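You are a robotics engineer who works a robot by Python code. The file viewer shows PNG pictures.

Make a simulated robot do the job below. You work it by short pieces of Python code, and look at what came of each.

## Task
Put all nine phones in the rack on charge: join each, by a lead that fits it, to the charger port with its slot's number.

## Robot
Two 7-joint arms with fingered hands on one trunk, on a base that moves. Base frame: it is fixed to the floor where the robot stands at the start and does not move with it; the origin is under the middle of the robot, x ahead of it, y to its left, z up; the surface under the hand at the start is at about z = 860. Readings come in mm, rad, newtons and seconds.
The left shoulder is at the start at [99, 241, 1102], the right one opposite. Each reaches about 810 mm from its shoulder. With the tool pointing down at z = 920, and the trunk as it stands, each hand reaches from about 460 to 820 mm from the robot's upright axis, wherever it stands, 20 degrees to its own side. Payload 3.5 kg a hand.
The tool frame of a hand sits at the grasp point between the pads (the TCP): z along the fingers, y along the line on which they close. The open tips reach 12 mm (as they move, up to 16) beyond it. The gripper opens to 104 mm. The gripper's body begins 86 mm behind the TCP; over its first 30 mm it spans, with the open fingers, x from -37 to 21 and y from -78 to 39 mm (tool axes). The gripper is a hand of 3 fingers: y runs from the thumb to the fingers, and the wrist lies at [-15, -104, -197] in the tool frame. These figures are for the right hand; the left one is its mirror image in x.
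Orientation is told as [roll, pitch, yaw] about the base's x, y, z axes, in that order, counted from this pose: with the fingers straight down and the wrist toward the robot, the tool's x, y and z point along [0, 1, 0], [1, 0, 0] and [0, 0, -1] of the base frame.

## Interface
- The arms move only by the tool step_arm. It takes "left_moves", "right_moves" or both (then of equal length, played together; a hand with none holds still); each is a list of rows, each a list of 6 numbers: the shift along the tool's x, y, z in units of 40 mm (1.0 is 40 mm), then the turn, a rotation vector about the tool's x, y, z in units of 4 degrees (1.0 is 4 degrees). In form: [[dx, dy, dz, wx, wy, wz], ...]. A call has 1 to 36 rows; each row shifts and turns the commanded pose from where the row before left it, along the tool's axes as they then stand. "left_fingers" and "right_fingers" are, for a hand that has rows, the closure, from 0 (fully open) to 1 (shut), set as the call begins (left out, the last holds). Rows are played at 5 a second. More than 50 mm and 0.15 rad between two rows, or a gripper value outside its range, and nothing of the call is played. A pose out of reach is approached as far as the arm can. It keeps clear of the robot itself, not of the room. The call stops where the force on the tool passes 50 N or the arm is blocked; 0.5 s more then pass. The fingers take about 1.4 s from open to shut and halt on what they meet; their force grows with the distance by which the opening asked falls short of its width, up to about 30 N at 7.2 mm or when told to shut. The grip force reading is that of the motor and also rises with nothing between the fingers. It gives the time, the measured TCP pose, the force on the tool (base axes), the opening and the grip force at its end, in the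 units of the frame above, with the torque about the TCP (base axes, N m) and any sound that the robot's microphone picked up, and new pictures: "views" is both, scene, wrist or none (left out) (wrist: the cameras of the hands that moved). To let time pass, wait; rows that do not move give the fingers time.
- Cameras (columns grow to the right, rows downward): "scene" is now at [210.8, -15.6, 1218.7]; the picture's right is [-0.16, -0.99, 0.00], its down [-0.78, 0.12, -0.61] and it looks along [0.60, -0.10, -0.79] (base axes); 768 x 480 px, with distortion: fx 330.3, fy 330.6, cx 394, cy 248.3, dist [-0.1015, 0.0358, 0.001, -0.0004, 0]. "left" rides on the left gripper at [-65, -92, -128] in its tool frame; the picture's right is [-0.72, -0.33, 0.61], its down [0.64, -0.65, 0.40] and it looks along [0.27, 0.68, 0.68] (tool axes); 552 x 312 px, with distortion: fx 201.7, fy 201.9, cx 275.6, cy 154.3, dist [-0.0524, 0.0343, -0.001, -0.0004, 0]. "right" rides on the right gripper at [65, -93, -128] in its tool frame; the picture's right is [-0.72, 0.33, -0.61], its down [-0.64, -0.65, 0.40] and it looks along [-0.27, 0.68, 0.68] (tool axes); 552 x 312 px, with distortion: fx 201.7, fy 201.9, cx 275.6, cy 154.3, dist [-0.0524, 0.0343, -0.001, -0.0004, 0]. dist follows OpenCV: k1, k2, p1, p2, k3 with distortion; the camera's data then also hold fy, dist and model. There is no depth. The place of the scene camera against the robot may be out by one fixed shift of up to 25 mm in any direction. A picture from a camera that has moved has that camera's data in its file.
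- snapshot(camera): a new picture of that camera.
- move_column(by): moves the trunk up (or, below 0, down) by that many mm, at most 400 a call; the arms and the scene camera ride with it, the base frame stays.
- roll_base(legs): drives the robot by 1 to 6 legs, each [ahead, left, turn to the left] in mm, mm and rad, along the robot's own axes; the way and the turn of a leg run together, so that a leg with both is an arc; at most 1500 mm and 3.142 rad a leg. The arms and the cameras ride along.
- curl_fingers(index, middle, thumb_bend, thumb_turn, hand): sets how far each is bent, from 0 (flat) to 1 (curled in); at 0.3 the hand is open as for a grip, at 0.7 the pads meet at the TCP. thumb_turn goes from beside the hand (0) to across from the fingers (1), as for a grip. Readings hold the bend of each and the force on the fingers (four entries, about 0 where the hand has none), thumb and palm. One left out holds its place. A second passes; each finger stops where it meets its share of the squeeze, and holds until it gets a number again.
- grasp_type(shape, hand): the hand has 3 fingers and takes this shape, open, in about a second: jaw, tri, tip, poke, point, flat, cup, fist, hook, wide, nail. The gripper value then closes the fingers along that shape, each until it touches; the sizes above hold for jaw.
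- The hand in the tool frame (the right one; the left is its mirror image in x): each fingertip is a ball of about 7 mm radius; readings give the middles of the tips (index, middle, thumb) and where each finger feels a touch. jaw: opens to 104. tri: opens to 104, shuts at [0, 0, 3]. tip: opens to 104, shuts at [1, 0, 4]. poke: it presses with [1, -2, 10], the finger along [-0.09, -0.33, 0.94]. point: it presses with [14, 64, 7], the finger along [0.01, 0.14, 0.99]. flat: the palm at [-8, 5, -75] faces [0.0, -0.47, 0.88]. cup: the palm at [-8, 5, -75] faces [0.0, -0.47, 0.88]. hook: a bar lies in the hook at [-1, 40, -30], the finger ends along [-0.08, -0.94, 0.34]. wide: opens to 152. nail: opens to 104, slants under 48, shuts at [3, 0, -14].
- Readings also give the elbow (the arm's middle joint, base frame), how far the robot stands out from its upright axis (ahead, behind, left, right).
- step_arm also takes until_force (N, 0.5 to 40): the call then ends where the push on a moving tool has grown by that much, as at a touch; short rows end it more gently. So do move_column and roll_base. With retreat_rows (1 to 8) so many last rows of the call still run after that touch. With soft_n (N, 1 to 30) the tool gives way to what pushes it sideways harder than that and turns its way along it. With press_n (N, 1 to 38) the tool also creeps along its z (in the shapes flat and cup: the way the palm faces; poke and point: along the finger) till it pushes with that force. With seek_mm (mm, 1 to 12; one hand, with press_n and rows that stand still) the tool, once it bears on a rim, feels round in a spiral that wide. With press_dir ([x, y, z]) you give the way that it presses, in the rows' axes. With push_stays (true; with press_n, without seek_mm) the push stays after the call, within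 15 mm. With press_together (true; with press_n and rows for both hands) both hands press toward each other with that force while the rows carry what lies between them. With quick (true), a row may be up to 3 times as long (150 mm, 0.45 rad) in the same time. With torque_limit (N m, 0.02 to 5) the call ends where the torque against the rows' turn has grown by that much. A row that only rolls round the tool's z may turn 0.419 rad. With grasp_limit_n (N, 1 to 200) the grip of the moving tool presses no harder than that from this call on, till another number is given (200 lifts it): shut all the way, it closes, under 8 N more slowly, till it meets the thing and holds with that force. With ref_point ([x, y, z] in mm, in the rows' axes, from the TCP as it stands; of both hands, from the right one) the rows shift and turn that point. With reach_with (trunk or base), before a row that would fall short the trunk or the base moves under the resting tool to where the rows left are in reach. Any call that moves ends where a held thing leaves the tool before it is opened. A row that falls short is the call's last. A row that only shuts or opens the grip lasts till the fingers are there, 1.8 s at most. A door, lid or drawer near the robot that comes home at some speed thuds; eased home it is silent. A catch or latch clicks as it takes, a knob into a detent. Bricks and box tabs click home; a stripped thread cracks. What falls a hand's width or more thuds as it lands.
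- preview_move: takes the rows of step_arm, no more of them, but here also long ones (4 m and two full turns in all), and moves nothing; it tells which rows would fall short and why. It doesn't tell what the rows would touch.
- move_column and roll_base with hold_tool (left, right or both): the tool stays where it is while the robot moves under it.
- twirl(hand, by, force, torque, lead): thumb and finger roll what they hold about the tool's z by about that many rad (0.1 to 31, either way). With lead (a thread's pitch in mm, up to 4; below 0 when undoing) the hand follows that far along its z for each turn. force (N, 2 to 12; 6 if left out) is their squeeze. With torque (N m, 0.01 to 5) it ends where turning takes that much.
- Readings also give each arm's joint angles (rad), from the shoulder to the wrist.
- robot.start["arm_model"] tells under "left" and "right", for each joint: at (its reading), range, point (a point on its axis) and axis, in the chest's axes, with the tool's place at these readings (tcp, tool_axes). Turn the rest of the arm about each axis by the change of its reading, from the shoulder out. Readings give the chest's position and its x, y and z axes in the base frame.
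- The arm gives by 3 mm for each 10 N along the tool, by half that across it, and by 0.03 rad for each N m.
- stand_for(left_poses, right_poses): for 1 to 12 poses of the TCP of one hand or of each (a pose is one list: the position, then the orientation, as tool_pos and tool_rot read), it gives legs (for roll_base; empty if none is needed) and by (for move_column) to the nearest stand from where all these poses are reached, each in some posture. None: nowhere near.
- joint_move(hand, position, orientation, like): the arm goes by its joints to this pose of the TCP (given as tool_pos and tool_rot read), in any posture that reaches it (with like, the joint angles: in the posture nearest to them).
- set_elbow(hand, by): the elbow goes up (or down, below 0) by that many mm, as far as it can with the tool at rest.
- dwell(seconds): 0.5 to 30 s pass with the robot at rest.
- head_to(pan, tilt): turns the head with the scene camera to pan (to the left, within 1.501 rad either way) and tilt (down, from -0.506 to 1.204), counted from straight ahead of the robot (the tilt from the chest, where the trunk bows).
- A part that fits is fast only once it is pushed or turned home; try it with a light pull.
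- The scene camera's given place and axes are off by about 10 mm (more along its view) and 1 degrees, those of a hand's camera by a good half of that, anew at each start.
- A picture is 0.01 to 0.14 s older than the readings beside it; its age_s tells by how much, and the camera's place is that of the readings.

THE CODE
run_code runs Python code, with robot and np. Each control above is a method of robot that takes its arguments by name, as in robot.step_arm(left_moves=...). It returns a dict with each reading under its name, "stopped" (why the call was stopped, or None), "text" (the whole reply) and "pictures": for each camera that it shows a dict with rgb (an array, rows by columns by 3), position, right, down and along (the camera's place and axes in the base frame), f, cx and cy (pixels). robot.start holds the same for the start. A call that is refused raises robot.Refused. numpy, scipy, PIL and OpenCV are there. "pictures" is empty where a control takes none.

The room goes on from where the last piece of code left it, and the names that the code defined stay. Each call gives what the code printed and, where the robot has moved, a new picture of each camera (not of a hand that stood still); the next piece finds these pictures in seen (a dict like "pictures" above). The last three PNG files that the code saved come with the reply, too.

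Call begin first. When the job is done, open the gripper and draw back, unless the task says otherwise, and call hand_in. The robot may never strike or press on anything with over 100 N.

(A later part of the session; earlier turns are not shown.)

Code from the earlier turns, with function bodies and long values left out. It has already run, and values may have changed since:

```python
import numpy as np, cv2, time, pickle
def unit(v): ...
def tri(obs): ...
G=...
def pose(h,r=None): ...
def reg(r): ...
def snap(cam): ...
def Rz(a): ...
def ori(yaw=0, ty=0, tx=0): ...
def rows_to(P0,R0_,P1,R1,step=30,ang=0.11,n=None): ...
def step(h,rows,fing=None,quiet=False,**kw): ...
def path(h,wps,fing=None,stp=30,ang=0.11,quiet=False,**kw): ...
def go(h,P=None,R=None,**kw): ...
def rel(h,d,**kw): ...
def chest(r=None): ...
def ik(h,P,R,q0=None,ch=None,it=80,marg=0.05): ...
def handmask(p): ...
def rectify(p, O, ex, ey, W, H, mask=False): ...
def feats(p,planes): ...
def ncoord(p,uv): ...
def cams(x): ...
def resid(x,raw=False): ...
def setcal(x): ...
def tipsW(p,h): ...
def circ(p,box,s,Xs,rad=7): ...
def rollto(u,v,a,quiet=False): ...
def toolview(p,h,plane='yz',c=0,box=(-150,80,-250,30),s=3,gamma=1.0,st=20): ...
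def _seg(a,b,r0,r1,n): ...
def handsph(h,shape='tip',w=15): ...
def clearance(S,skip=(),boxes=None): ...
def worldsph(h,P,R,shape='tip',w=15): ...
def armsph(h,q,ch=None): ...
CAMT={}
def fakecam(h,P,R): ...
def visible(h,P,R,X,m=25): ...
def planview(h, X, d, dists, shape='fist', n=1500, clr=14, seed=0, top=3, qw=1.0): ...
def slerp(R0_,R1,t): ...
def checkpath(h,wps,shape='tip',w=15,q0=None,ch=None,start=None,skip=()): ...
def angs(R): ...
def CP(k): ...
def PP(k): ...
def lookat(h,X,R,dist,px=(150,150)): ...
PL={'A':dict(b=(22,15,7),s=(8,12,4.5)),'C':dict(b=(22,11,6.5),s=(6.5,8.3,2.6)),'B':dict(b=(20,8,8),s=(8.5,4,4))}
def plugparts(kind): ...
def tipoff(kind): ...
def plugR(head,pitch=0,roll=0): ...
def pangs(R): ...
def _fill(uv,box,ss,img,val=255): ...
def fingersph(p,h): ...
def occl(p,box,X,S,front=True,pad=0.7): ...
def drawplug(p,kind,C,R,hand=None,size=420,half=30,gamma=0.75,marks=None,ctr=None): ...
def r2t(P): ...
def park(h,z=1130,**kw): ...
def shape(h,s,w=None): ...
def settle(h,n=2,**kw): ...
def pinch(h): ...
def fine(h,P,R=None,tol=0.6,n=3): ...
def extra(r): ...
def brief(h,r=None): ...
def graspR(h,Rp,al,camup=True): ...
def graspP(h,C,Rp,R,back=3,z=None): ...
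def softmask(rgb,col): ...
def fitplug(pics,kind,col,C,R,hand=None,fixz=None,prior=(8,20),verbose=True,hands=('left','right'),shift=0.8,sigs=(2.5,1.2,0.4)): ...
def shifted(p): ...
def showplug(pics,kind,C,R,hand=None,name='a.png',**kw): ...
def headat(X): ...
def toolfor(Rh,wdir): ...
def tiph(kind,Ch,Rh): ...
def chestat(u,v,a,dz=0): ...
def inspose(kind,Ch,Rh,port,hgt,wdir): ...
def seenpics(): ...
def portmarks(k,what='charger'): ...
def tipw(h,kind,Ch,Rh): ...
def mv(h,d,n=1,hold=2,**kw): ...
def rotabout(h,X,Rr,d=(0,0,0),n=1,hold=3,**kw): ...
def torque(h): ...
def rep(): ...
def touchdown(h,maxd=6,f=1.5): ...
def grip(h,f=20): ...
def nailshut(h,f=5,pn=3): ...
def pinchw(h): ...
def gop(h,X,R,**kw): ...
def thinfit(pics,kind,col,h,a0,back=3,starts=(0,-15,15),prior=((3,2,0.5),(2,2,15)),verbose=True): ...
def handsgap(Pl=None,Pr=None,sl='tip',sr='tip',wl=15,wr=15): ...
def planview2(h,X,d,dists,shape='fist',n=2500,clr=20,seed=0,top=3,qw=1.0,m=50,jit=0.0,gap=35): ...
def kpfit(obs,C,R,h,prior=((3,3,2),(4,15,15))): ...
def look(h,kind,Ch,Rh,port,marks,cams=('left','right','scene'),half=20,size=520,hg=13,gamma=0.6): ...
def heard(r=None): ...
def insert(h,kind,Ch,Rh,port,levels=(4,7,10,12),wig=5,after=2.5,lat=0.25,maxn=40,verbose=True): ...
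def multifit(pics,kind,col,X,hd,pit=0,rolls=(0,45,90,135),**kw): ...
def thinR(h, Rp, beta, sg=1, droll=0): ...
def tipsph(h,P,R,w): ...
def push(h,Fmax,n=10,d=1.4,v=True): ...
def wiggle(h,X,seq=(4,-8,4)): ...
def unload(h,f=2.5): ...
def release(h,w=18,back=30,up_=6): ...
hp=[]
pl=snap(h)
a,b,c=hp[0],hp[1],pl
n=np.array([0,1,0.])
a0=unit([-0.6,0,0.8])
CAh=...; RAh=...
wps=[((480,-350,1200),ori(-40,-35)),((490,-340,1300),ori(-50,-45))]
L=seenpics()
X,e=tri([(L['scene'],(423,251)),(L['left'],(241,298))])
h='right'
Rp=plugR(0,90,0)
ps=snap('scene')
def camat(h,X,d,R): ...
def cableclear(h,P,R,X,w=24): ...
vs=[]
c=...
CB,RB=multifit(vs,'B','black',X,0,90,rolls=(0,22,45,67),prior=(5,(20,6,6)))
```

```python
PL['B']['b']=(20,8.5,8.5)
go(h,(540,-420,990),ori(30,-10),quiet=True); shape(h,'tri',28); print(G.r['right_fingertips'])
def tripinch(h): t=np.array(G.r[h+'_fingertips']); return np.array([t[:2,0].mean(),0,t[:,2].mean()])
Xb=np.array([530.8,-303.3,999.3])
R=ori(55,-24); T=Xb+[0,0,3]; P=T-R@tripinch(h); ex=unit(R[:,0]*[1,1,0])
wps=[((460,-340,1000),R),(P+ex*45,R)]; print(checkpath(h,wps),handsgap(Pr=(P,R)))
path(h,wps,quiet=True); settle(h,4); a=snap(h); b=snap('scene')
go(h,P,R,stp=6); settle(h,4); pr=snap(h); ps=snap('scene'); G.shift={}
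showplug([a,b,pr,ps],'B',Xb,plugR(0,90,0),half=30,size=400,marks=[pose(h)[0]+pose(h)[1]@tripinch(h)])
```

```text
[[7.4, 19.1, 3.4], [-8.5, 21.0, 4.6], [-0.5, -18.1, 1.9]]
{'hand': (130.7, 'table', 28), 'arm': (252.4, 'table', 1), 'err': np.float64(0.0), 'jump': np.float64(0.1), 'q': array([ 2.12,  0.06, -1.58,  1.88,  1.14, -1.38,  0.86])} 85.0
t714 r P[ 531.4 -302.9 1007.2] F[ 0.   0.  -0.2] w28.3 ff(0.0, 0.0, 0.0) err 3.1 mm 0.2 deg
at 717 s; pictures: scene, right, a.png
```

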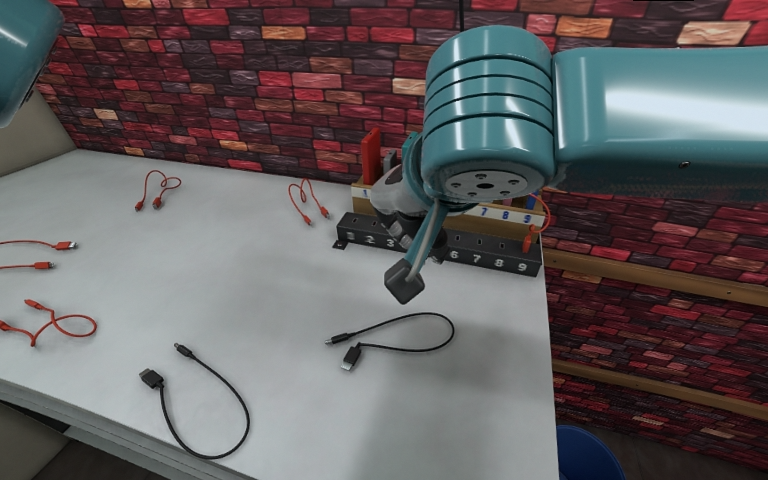

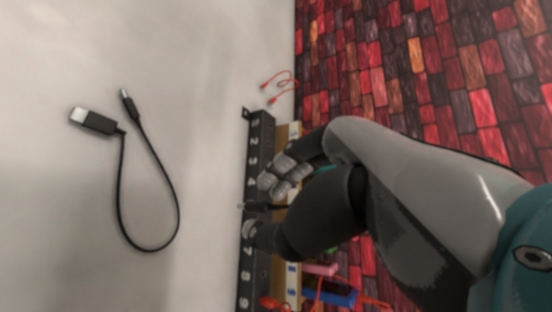

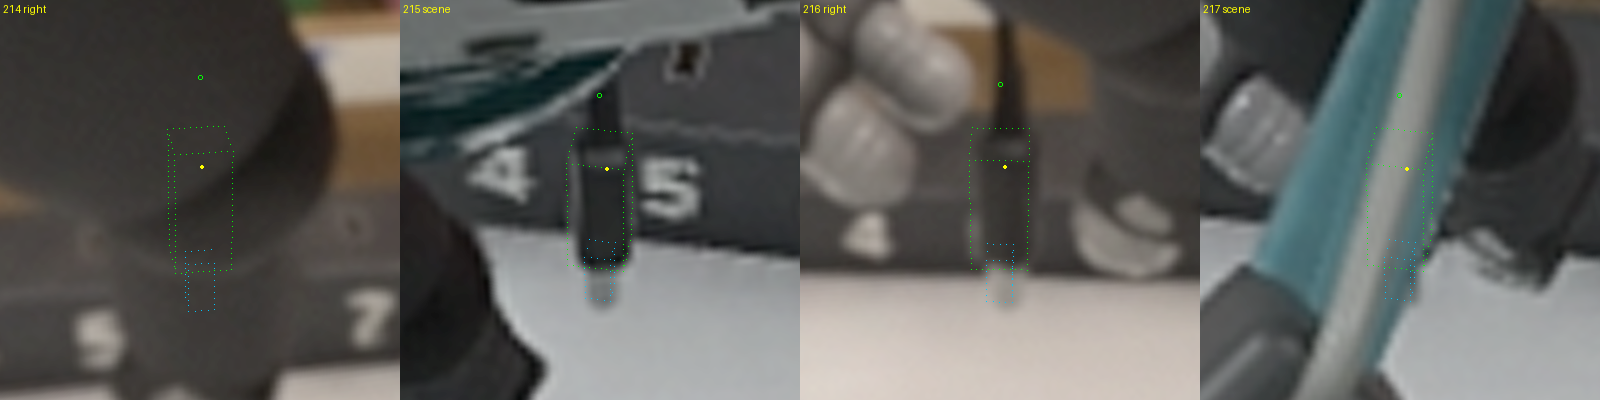

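```python
mv(h,(0,0,-3.5))
step(h,[[0]*6]*3,fing=1.0,grasp_limit_n=5); print(G.r['right_fingertips'],G.r.get('right_touch'))
step(h,[[0]*6]*3,fing=1.0,grasp_limit_n=12); print(G.r['right_fingertips'],G.r.get('right_touch'))
P,R=pose(h); CBh,RBh=R.T@(Xb-P),R.T@plugR(55,90,0); print(CBh,RBh)
go(h,P+[-30,-50,50],ori(80,0),stp=10,ang=0.08); headat(pose(h)[0]); pr=snap(h); ps=snap('scene'); G.shift={}
showplug([pr,ps],'B',CBh,RBh,h,half=25,size=500); print(G.r['right_fingertips'],G.r.get('right_touch'))
```

```text
t720 r P[ 531.2 -301.6 1003.2] F[-0.8 -0.1 -0.8] w0.4 ff(3.5, 0.0, 3.6)
[[9.1, 5.2, 4.1], [-9.3, 3.0, 3.1], [-1.0, -9.0, 2.2]] [[8.2, 2.5, 3.8], None, [2.6, -3.8, 2.2]]
t721 r P[ 531.2 -301.6 1003.2] F[ 0.2 -1.3 -0.4] w0.1 ff(7.6, 0.0, 10.9)
[[9.3, 5.4, 5.3], [-9.0, 0.5, 0.9], [-0.8, -7.7, 1.5]] [[8.1, 3.5, 4.8], None, [0.4, -2.9, 3.7]]
[ 0.98 -1.6   3.84] [[ 0.41  0.91 -0.  ]
 [ 0.    0.    1.  ]
 [ 0.91 -0.41 -0.  ]]
t723 r P[ 501.4 -353.4 1053.3] F[ 0.2 -0.3  0.7] w0.1 ff(7.7, 0.1, 11.1) err 1.8 mm 0.2 deg
[[11.5, 4.2, 4.6], [-9.0, 0.5, 0.9], [-0.8, -5.7, 2.5]] [[9.2, 3.0, 3.4], None, [0.3, -3.1, 1.8]]
at 724 s; pictures: scene, right, a.png
```

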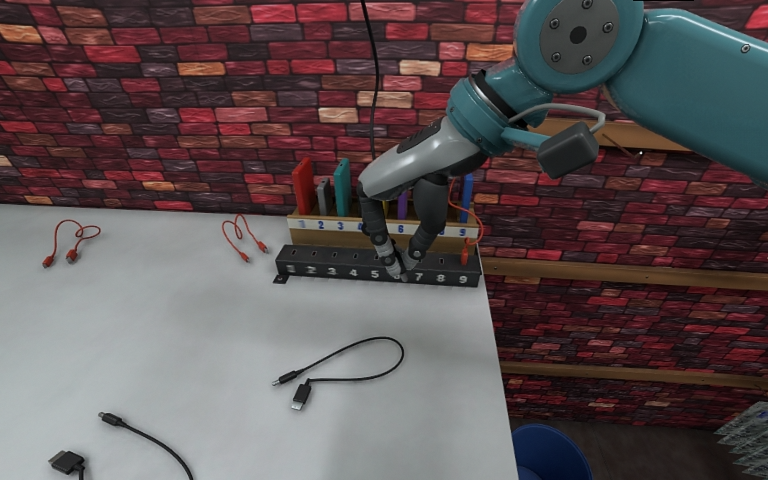

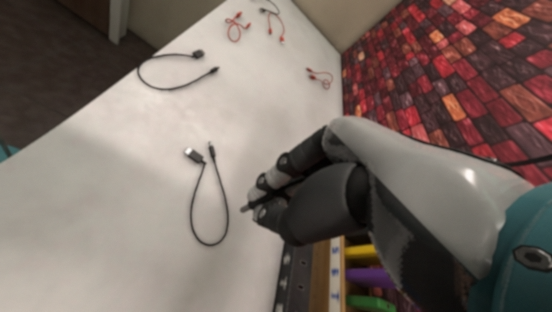

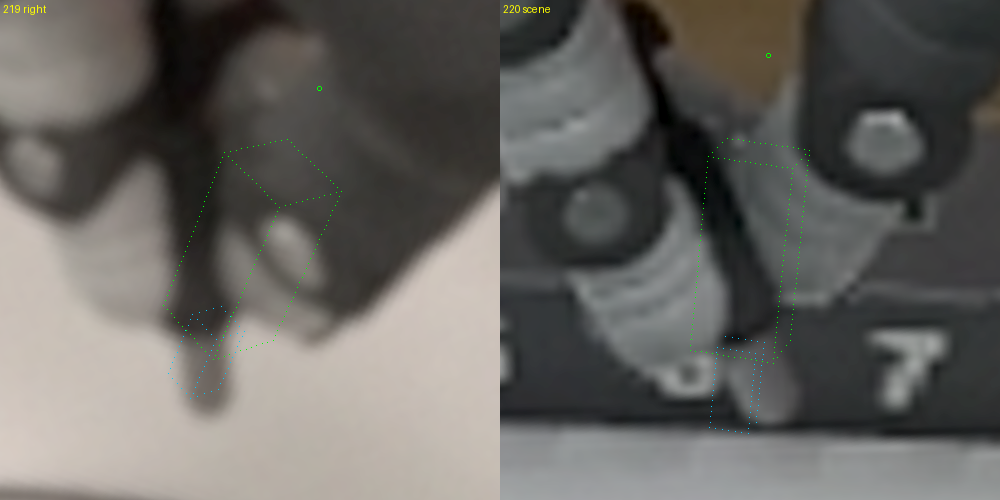

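```python
go(h,P,R,stp=10,ang=0.08,quiet=True); step(h,[[0]*6]*2,fing=1-30/103.,quiet=True)
go(h,P+ex*70+[0,0,-5],R,stp=10,quiet=True); shape(h,'tip',26)
vs=[]
for d,Rv in [((-95,-5,95),ori(5,0,15)),((-50,-85,95),ori(35,0,5))]:
    Pv=camat(h,Xb,d,Rv); wps=[(Pv+[-50,-30,0],Rv),(Pv,Rv)] if not vs else [(Pv,Rv)]
    cc=cableclear(h,Pv,Rv,Xb); print(Pv,cc,visible(h,Pv,Rv,Xb))
    if not vs: go(h,P+ex*70+[-40,-70,-5],R,quiet=True)
    if cc>10: path(h,wps,quiet=True); settle(h,4); vs.append(snap(h))
vs.append(snap('scene'))
CB,RB=fitplug(vs[:2],'B','black',Xb,plugR(0,90,0),prior=(6,(1,8,8)))
showplug(vs,'B',CB,RB,half=25,size=440); print(RB[:,0])
```

```text
[ 488.77 -368.85  941.81] 37.7 True
[ 578.05 -399.48  952.37] 82.1 True
fit B [ 529.6 -306.3 1008.4] angs [-136.7   76.1 -133.6] cost 707.3 sh [-0.4 -2.1 -2.1  2.9]
[-0.18 -0.17 -0.97]
at 743 s; pictures: scene, right, a.png
```

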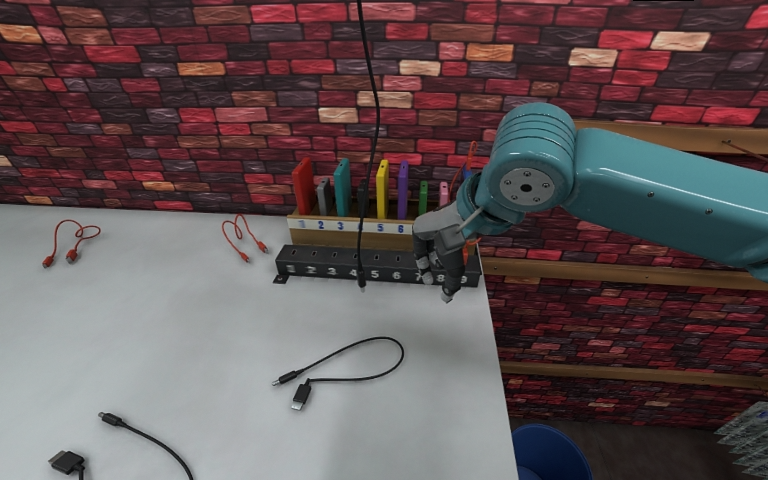

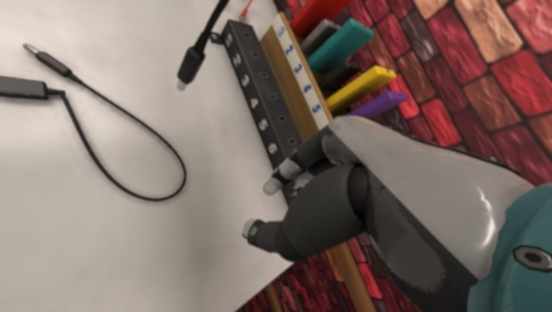

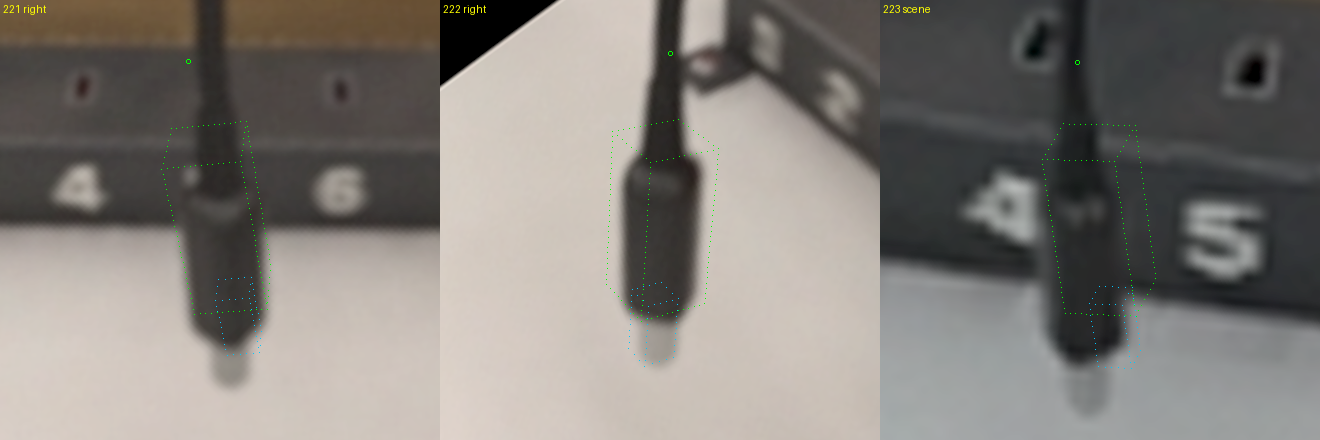

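```python
PL['B']['b']=(20,7.6,7.6)
a,b,c=vs
CB,RB=kpfit([(a,(231,378),(17.5,0,0)),(a,(215,190),(-10,0,0)),(b,(217,356),(17.5,0,0)),(b,(222,165),(-10,0,0)),(c,(208,406),(17.5,0,0)),(c,(198,195),(-10,0,0))],Xb,plugR(145,90,0),None,prior=((8,8,8),(1,15,15)))
print(RB)
R=thinR(h,RB,28,1); 
if R[:,1]@[0.57,0.82,0]<0: R=thinR(h,RB,28,-1)
print(angs(R)); P=CB-4*RB[:,0]-R@pinch(h); ex=unit(R[:,0]*[1,1,0])
wps=[((520,-420,1000),ori(45,-10)),((450,-350,1000),R),(P+ex*45,R)]; print(checkpath(h,wps),handsgap(Pr=(P,R)))
path(h,wps,quiet=True); go(h,P,R,stp=6); settle(h,4); pr=snap(h); ps=snap('scene'); G.shift={}
showplug([pr,ps],'B',CB,RB,half=25,size=480,marks=[pinchw(h)]); print(RB.T@(pinchw(h)-CB))
```

```text
kp change [-1.4  1.9  0.1 -0.  -4.6 10.1] rms 0.45 C [ 529.6 -304.8 1000.7] a [-0.166, -0.098, -0.981]
[[-0.17 -0.56 -0.81]
 [-0.1  -0.81  0.58]
 [-0.98  0.18  0.08]]
[143.13 -17.8   -4.79]
{'hand': (102.1, 'table', 28), 'arm': (203.8, 'pegs', 10), 'err': np.float64(0.0), 'jump': np.float64(0.19), 'q': array([ 1.71,  0.3 , -1.17,  1.46,  2.09, -1.48, -1.37])} 103.3
t750 r P[ 529.3 -306.7 1009.4] F[-0.5 -0.  -0.2] w25.8 ff(0.1, 0.0, 0.0) err 2.8 mm 0.2 deg
[-5.79  2.13 -0.65]
at 752 s; pictures: scene, right, a.png
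```

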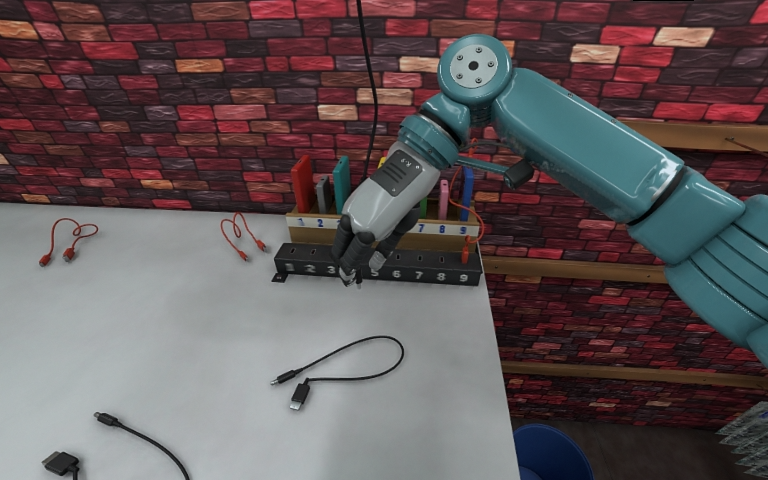

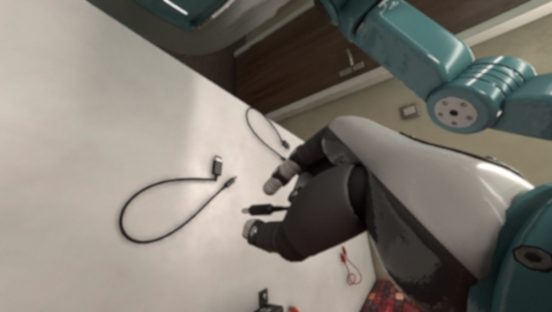

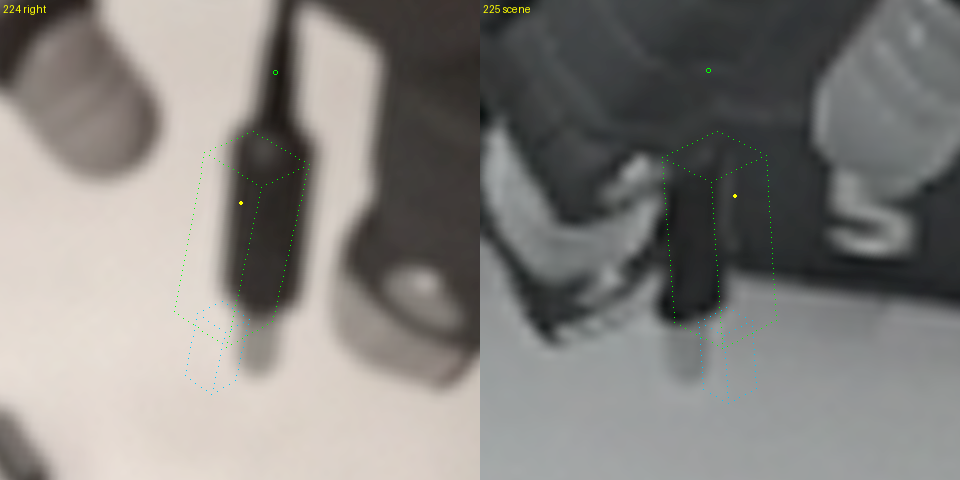

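```python
CB,RB=kpfit([(pr,(257,362),(17,0,0)),(pr,(270,150),(-10,0,0)),(pr,(260,303),(10,0,0)),(ps,(208,368),(17,0,0)),(ps,(212,306),(10,0,0)),(ps,(215,165),(-10,0,0))],CB,RB,None,prior=((8,8,8),(1,15,15)))
e=RB.T@(pinchw(h)-CB); print(e)
mv(h,RB@np.array([-4-e[0],-e[1],-e[2]*0.5]),hold=5); print(RB.T@(pinchw(h)-CB)); p0=snap(h); s0=snap('scene')
step(h,[[0]*6]*3,fing=1.0,grasp_limit_n=4); print(G.r['right_fingertips'],G.r.get('right_touch'))
pr=snap(h); ps=snap('scene')
showplug([p0,s0,pr,ps],'B',CB,RB,half=25,size=400,marks=[pinchw(h)])
```

```text
kp change [ 1.1 -4.2  0.2 -0.   2.8 -8. ] rms 0.38 C [ 531.6 -301.4  998.9] a [-0.047, -0.012, -0.999]
[-7.66  5.33 -1.2 ]
[-4.22  0.37 -0.62]
t756 r P[ 531.6 -302.3 1005.9] F[ 0.2 -0.3  0.3] w0.1 ff(0.1, 0.0, 0.0)
[[1.6, 3.6, 3.8], [-9.4, -3.9, -53.4], [-0.1, -7.0, 3.4]] None
at 757 s; pictures: scene, right, a.png
```

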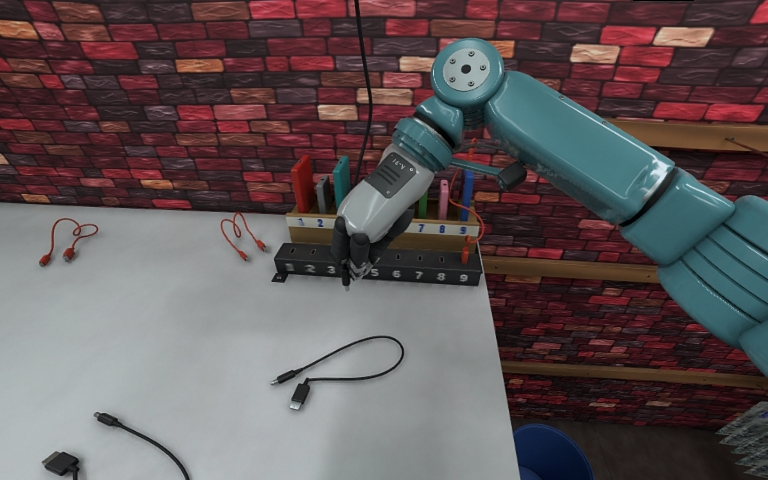

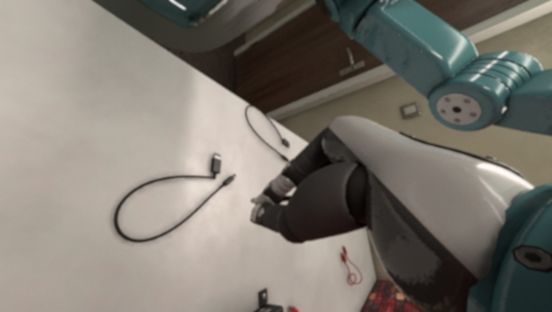

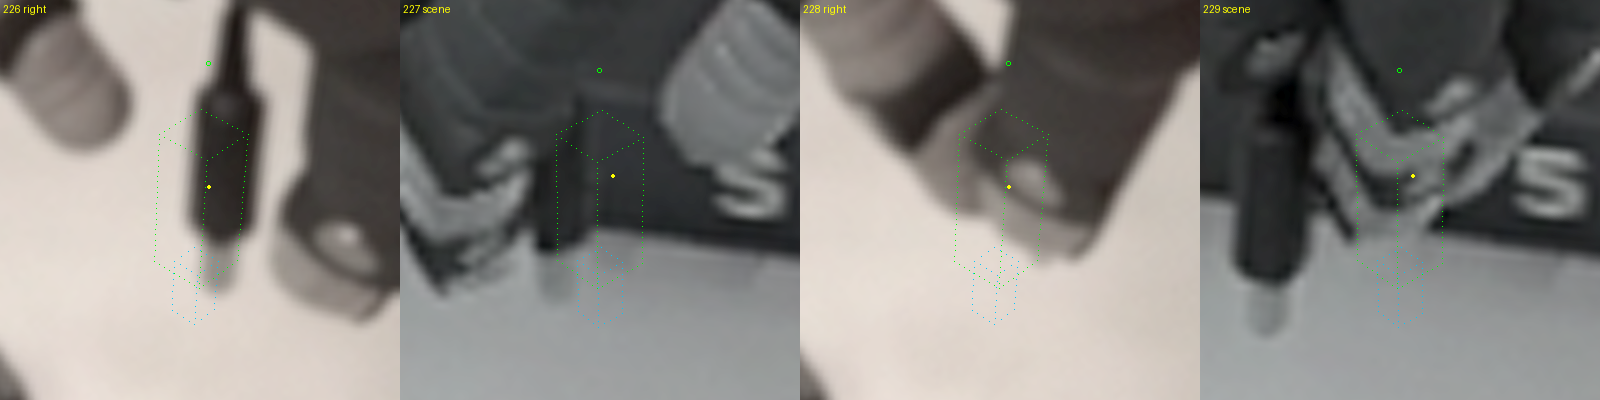

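```python
go(h,pose(h)[0]+ex*70,stp=10,quiet=True); shape(h,'tip',24)
go(h,(500,-460,1000),ori(60,-10),quiet=True)
rel('left',(-55,-25,0),stp=10,quiet=True); robot.dwell(seconds=2)
Xb=np.array([476,-328,999.]); vs=[]
for d,Rv in [((-50,-85,100),ori(35,0,5)),((-85,-5,105),ori(5,0,15))]:
    Pv=camat(h,Xb,d,Rv); cc=cableclear(h,Pv,Rv,Xb); print(Pv,cc,visible(h,Pv,Rv,Xb))
    if cc>10: go(h,Pv,Rv,quiet=True); settle(h,4); vs.append(snap(h))
headat(Xb); vs.append(snap('scene'))
CB,RB=multifit(vs,'B','black',Xb,0,90,rolls=(0,22,45,67),prior=(6,(30,8,8)))
showplug(vs,'B',CB,RB,half=25,size=440); print(RB)
```

```text
[ 523.25 -424.18  957.07] 82.1 True
[ 443.97 -393.55  951.51] 38.8 False
fit B [ 475.4 -329.2 1001.3] angs [-131.4   82.6 -126.2] cost 149.0 sh [-0.1  0.8 -0.7 -0.1  0.   0. ]
fit B [ 474.9 -329.5 1002.1] angs [-132.    82.3 -122.5] cost 147.5 sh [ 0.2  0.8 -0.8 -0.4  0.   0. ]
fit B [ 474.2 -329.9 1002.6] angs [-128.2   82.6  -88.6] cost 161.1 sh [ 0.8  1.1 -1.  -0.8  0.   0. ]
fit B [ 475.2 -329.4 1001.5] angs [-131.1   82.7  -37.3] cost 147.1 sh [ 0.   0.7 -0.9 -0.3  0.   0. ]
[[-0.08  0.99 -0.06]
 [-0.1  -0.07 -0.99]
 [-0.99 -0.08  0.1 ]]
at 774 s; pictures: scene, right, left, a.png
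```

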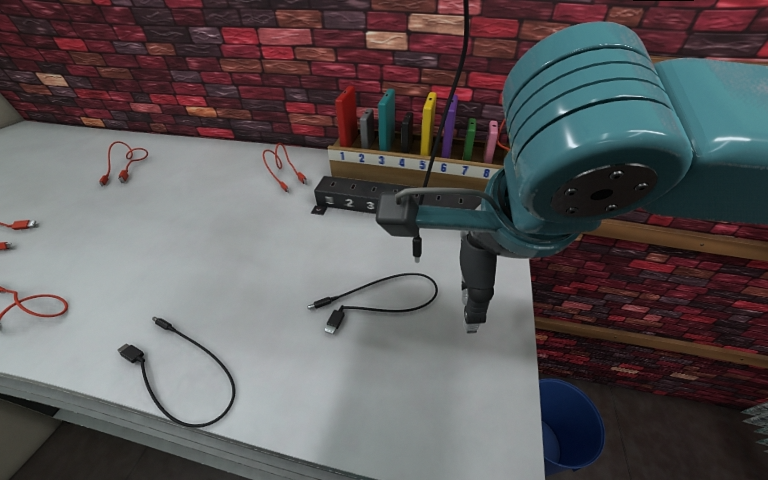

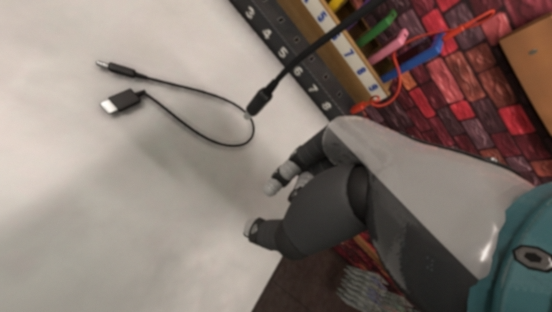

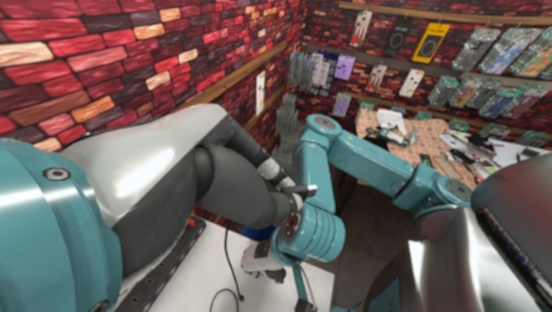

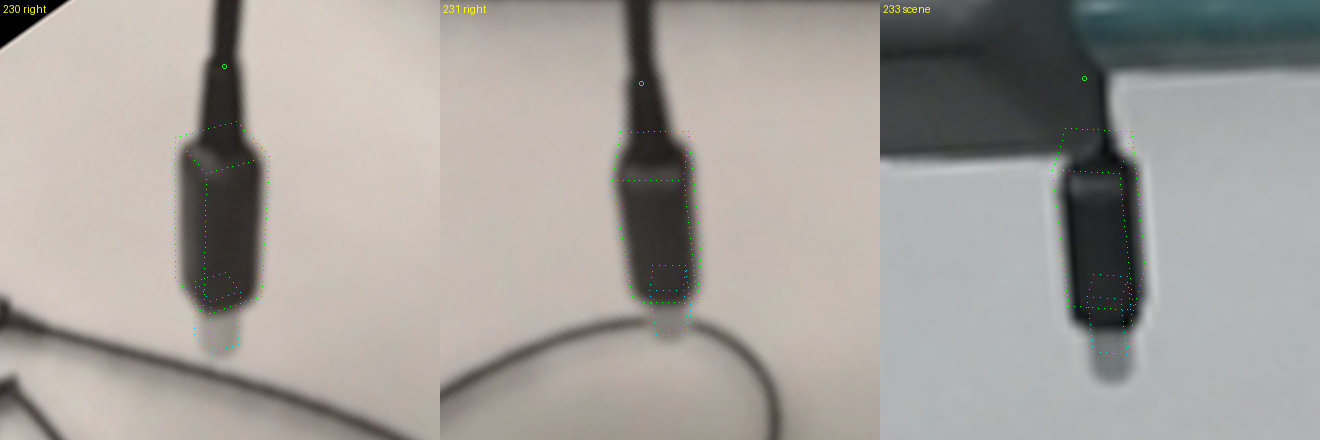

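```python
CB=CB+[0.5,0,-1.2]
R=thinR(h,RB,37,-1); print(angs(R))
P=CB-4*RB[:,0]-R@pinch(h); ex=unit(R[:,0]*[1,1,0])
wps=[((420,-400,990),ori(40,-10)),(P+ex*45,R)]; c=checkpath(h,wps); print(c,handsgap(Pr=(P,R)))
path(h,wps,quiet=True); go(h,P,R,stp=6); settle(h,4); pr=snap(h); ps=snap('scene'); G.shift={}
showplug([pr,ps],'B',CB,RB,half=25,size=480,marks=[pinchw(h)]); print(RB.T@(pinchw(h)-CB))
```

```text
[ 90.06 -32.4    6.84]
{'hand': (94.3, 'table', 28), 'arm': (238.0, 'pegs', 6), 'err': np.float64(0.0), 'jump': np.float64(0.13), 'q': array([ 2.04,  0.28, -1.41,  2.27,  1.18, -1.35,  0.4 ])} 88.2
t780 r P[ 476.  -325.9 1006.5] F[-0.1 -0.9 -0.2] w22.6 ff(0.0, 0.0, 0.0) err 2.6 mm 0.3 deg
[-3.71  1.17 -1.9 ]
at 781 s; pictures: scene, right, a.png
```

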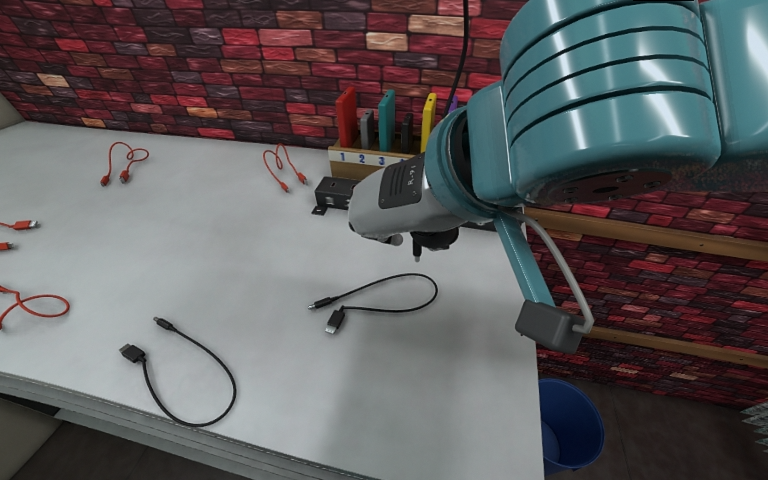

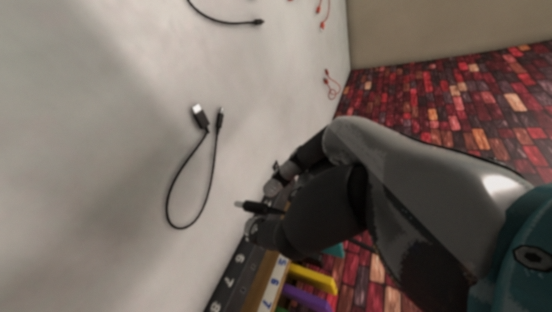

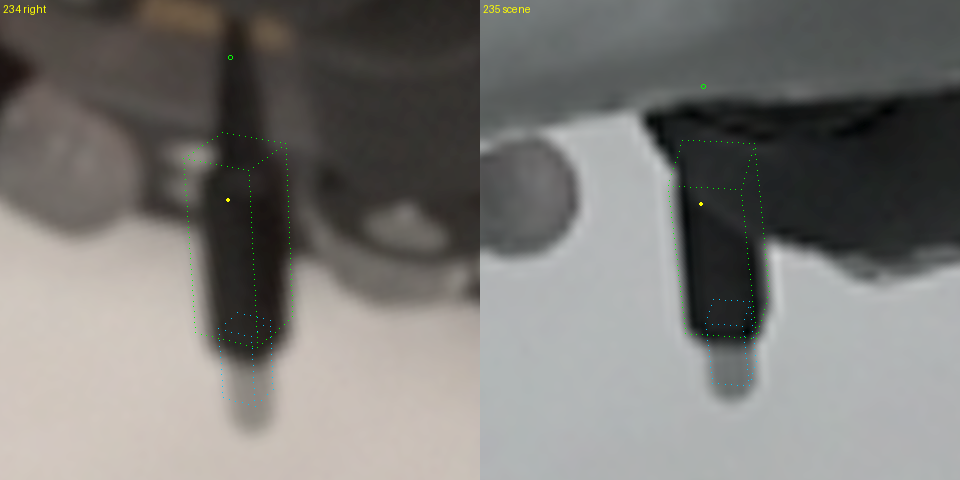

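```python
mv(h,(-0.3,-1.8,-1.8),hold=3)
step(h,[[0]*6]*3,fing=1.0,grasp_limit_n=4); print(G.r['right_fingertips'],G.r.get('right_touch'))
P,R=pose(h); CBh,RBh=R.T@(CB+[0,0,-1.5]-P),R.T@RB
step(h,[[0]*6]*3,fing=1.0,grasp_limit_n=14); print(G.r['right_fingertips'],G.r.get('right_touch'))
hp=[]
for X,R in [((430,-370,1050),ori(90,10)),((430,-370,1050),ori(25,20))]:
    print(handsgap(Pr=(np.array(X),R))); gop(h,X,R,stp=12,ang=0.09,quiet=True); headat(X); hp.append(snap('scene'))
pr=snap(h); G.shift={}
n=np.array([0,1,0.]); a0=unit(RBh[:,0]*[1,0,1]); RBh=np.c_[a0,np.cross(n,a0),n]; CBh=pinch(h)+a0*4; print(CBh,a0)
showplug(hp+[pr],'B',CBh,RBh,h,half=25,size=480)
```

```text
t784 r P[ 475. -328. 1005.] F[-0.2  0.   0.5] w0.8 ff(5.0, 0.1, 5.0)
[[1.2, 9.3, 5.1], [-9.0, -2.7, -54.0], [0.2, -9.9, 2.1]] [[1.3, 4.3, 4.3], None, [0.1, -5.0, 3.8]]
t785 r P[ 475. -328. 1005.] F[-0.5  0.5 -1. ] w0.5 ff(14.5, 0.0, 14.6)
[[1.2, 9.3, 5.1], [-8.8, -1.9, -57.7], [-1.1, -8.4, 2.9]] [[1.2, 5.1, 4.3], None, [0.1, -4.7, 4.8]]
64.4
102.1
[2.3  0.25 7.3 ] [ 0.6 -0.   0.8]
at 792 s; pictures: scene, right, a.png
```

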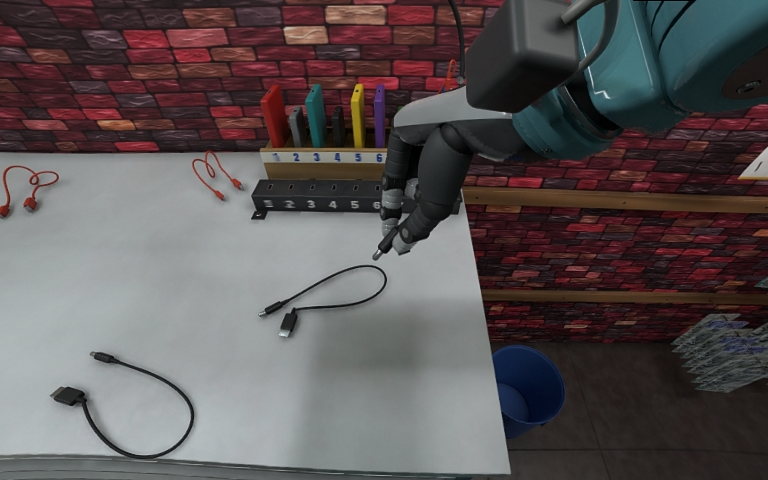

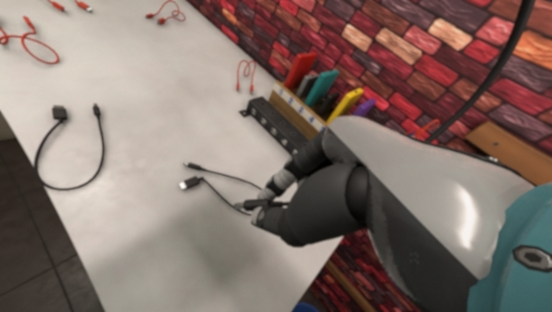

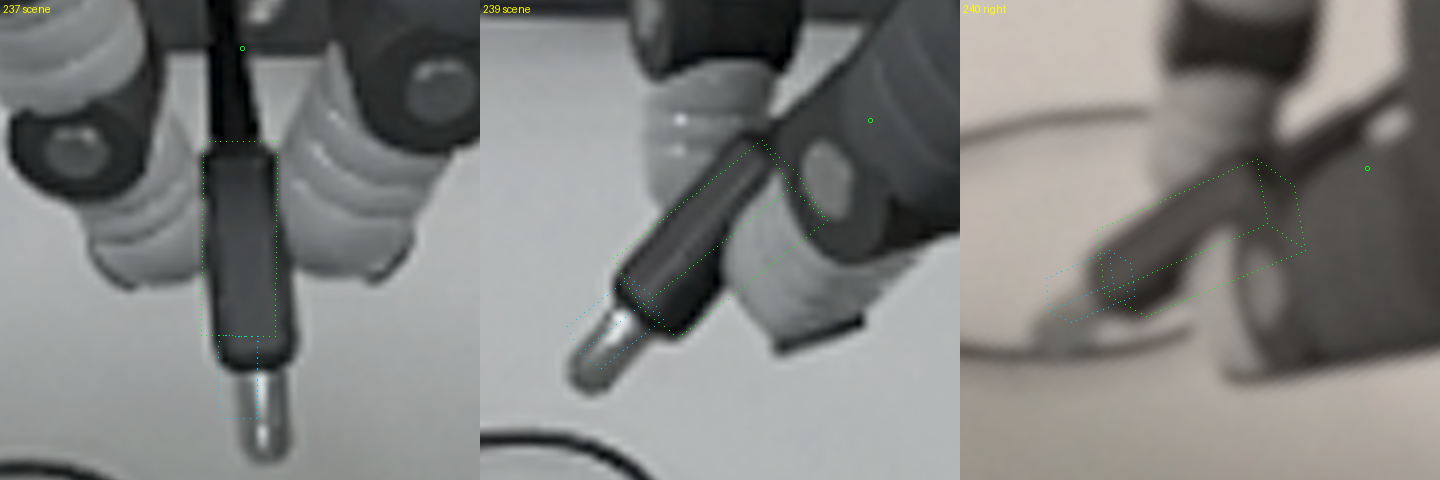

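```python
PL['B']=dict(b=(22,8,8),s=(9.5,4.8,4.8))
a,b,c=hp[0],hp[1],pr
CBh,RBh=kpfit([(a,(240,152),(-10.7,3.7,0)),(a,(257,362),(10.7,3.7,0)),(a,(267,440),(18,0,0)),(b,(112,372),(18,0,0)),(b,(137,283),(10.6,3.5,3.5)),(b,(198,338),(10.6,-3.5,-3.5)),(b,(275,130),(-10.6,3.5,3.5)),
  (c,(92,335),(18,0,0)),(c,(132,258),(10.6,3.5,3.5)),(c,(295,148),(-10.6,3.5,3.5))],CBh,RBh,h,prior=((5,5,3),(4,10,15)))
showplug(hp+[pr],'B',CBh,RBh,h,half=25,size=360); print('beta',np.degrees(np.arccos(RBh[2,0])),RBh.T@(pinch(h)-CBh))
lib13=r'''
def rear(h,kind,C,R,PR=None):
    P,Rt=PR or pose(h); return P+Rt@(C-R[:,0]*21)
def both(wps,check=True,run=True,stp=15,ang=0.08,held=None,**kw):
    # wps: list of ((Pl,Rl),(Pr,Rr)); None keeps
    cur={h:pose(h) for h in ('left','right')}; rows={'left':[],'right':[]}; q={h:np.array(G.r[h+'_joint angles']) for h in cur}; ch=chest()
    rep=dict(gap=1e9,len=0,err=0,clr=(1e9,))
    for wl,wr in wps:
        tg={h:(cur[h] if w is None else (np.array(w[0],float),w[1])) for h,w in (('left',wl),('right',wr))}
        n=max(len(rows_to(*cur[h],*tg[h],stp,ang)) for h in cur)
        for h in cur: rows[h]+=rows_to(*cur[h],*tg[h],n=n)
        if check:
            m=max(2,n//2)
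            for t in np.arange(1,m+1)/m:
                ps={h:(cur[h][0]+(tg[h][0]-cur[h][0])*t,slerp(cur[h][1],tg[h][1],t)) for h in cur}; S={}
                for h in cur:
                    q[h],e=ik(h,*ps[h],q[h],ch,it=30,marg=0.02); rep['err']=max(rep['err'],round(float(e),1))
                    S[h]=np.r_[worldsph(h,*ps[h]),armsph(h,q[h],ch)]; rep['clr']=min(rep['clr'],clearance(S[h])+(h,),key=lambda a:a[0])
                A,B=S['left'],S['right']; rep['gap']=min(rep['gap'],round(float((np.linalg.norm(A[:,None,:3]-B[None,:,:3],axis=2)-A[:,None,3]-B[None,:,3]).min()),1))
                rep['len']=max(rep['len'],round(float(np.linalg.norm(ps['left'][0]-ps['right'][0]))))
        cur=tg
    if check: print(rep)
    if not run: return rep
    if check: assert rep['gap']>12 and rep['err']<6 and rep['clr'][0]>5, 'unsafe'
    while rows['left']:
        r=reg(robot.step_arm(left_moves=rows['left'][:36],right_moves=rows['right'][:36],**kw)); rows={h:v[36:] for h,v in rows.items()}
        if r['stopped']: break
    for h in cur: print(brief(h),'err %.1f'%np.linalg.norm(pose(h)[0]-cur[h][0]))
    return r
def inspA(k,hg):
    best=None
    for w in ((1,0,0),(-1,0,0)):
        P,R=inspose('A',CAh,RAh,CP(k),hg,w)
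        if best is None or R[1,1]<best[1][1,1]: best=(P,R)
    return best
'''
open('lib13.py','w').write(lib13); exec(lib13)
PA,RAi=inspA(8,15); print(PA,angs(RAi))
for yaw in (0,15,30,45,60):
    w=Rz(yaw)@[0,1,0]; P,R=inspose('B',CBh,RBh,PP(8),-9.5,w)
    bx={f'p{k}':[767,843,PP(k)[1]-6.5,PP(k)[1]+6.5,800,PP(k)[2]] for k in (7,9)}; bx['plug']=[798,812,-452,-444,1000,1085]; bx['tall']=[767,843,PP(7)[1]-6.5,PP(7)[1]+6.5,800,1024]
    S=worldsph(h,P,R,'tip',14); print(yaw,angs(R).round(0),[(n_,clearance(S,boxes={n_:b_})[0]) for n_,b_ in bx.items()],[round(ik(h,P+[0,0,20],R,None,chestat(38,-380,a_))[1]) for a_ in (0.04,0.15,0.3)])
```

```text
kp change [ 0.8  1.2 -1.   0.8  8.2 -0.7] rms 0.47 C [ 3.7 -0.7  7.2] a [0.585, -0.143, 0.798]
beta 37.02186094225213 [-4.86 -1.25  0.29]
[ 697.36 -412.09  939.45] [-87.02  44.41  -6.36]
0 [ -5. -36. -10.] [('p7', 26.7), ('p9', 32.1), ('plug', 36.6), ('tall', 3.2)] [41, 8, 0]
15 [ 10. -36. -10.] [('p7', 25.3), ('p9', 25.3), ('plug', 34.1), ('tall', 2.3)] [0, 0, 0]
30 [ 25. -36. -10.] [('p7', 23.1), ('p9', 17.7), ('plug', 27.5), ('tall', -0.3)] [0, 0, 0]
45 [ 40. -36. -10.] [('p7', 21.8), ('p9', 10.6), ('plug', 20.4), ('tall', -2.8)] [0, 0, 0]
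60 [ 55. -36. -10.] [('p7', 21.1), ('p9', 4.3), ('plug', 13.0), ('tall', -3.5)] [0, 0, 0]
at 792 s; pictures: a.png
```

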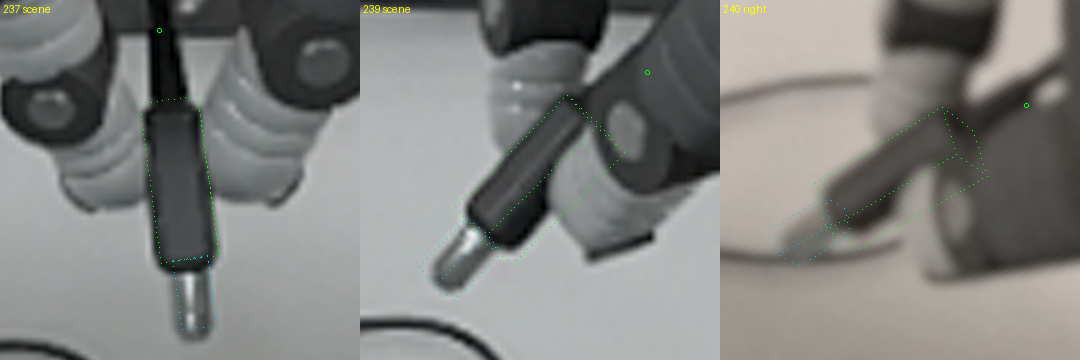

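```python
wps=[(((500,-250,1220),ori(-65,-10)),((500,-420,1060),ori(70,-10))),
     (((560,-260,1080),ori(-80,20)),((610,-450,1090),ori(70,-20))),
     (((640,-370,975),RAi),((700,-440,1120),ori(55,-25))),
     ((PA,RAi),None)]
both(wps)
h='left'; settle(h); headat(CP(8))
pl,pr,ps=look(h,'A',CAh,RAh,CP(8),portmarks(8),half=26,hg=15,size=480,gamma=0.5)
```

```text
{'gap': 81.2, 'len': 235, 'err': 0.1, 'clr': (40.4, 'charger', 28, 'left')}
t802 l P[ 696.3 -413.9  941.7] F[ 0.9  0.  -1.4] w0.0 ff(19.4, 0.0, 19.4) err 3.1
t802 r P[ 698.4 -438.8 1121.6] F[0.1 0.5 0.7] w0.4 ff(14.4, 0.1, 14.2) err 2.6
ids [242, 243, 244] tip-port [-1.22 -1.85 17.23]
at 803 s; pictures: scene, right, left, a.png
```

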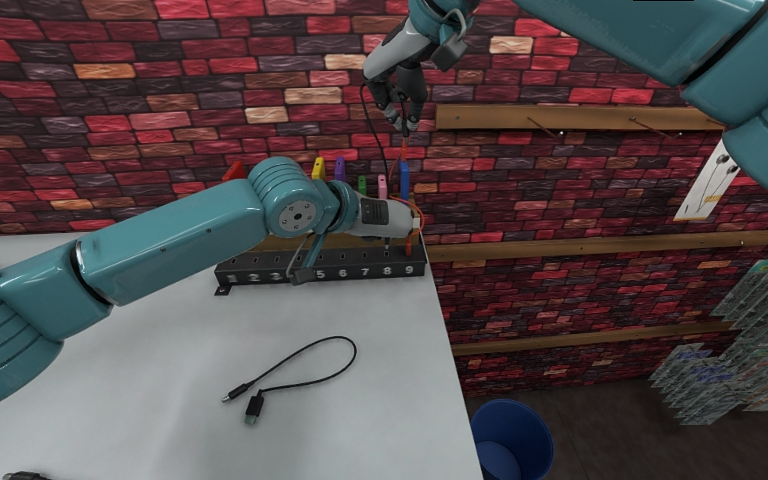

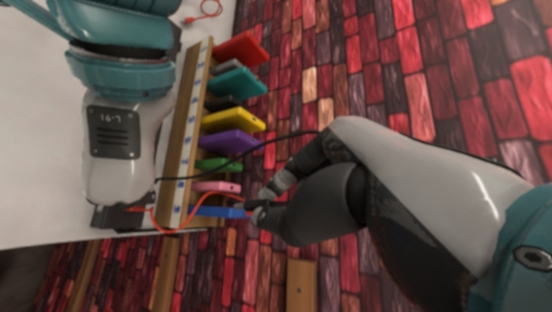

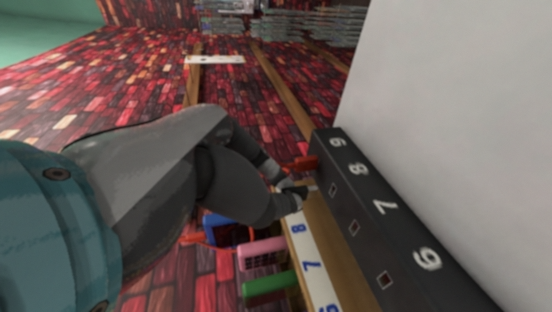

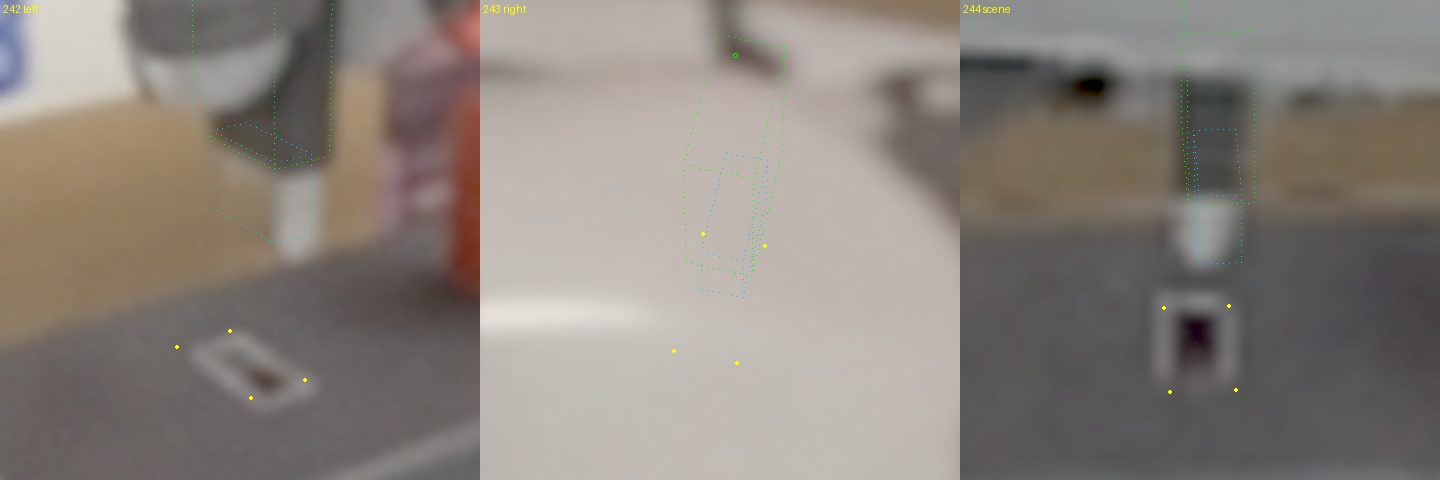

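```python
port=CP(8); mv(h,(1.7,0.5,-12),n=4,hold=3)
pl,ps=look(h,'A',CAh,RAh,port,portmarks(8),cams=('left','scene'),half=20,hg=10,size=520,gamma=0.5)
```

```text
ids [245, 246] tip-port [-0.38  0.36  3.73]
at 805 s; pictures: scene, left, a.png
```

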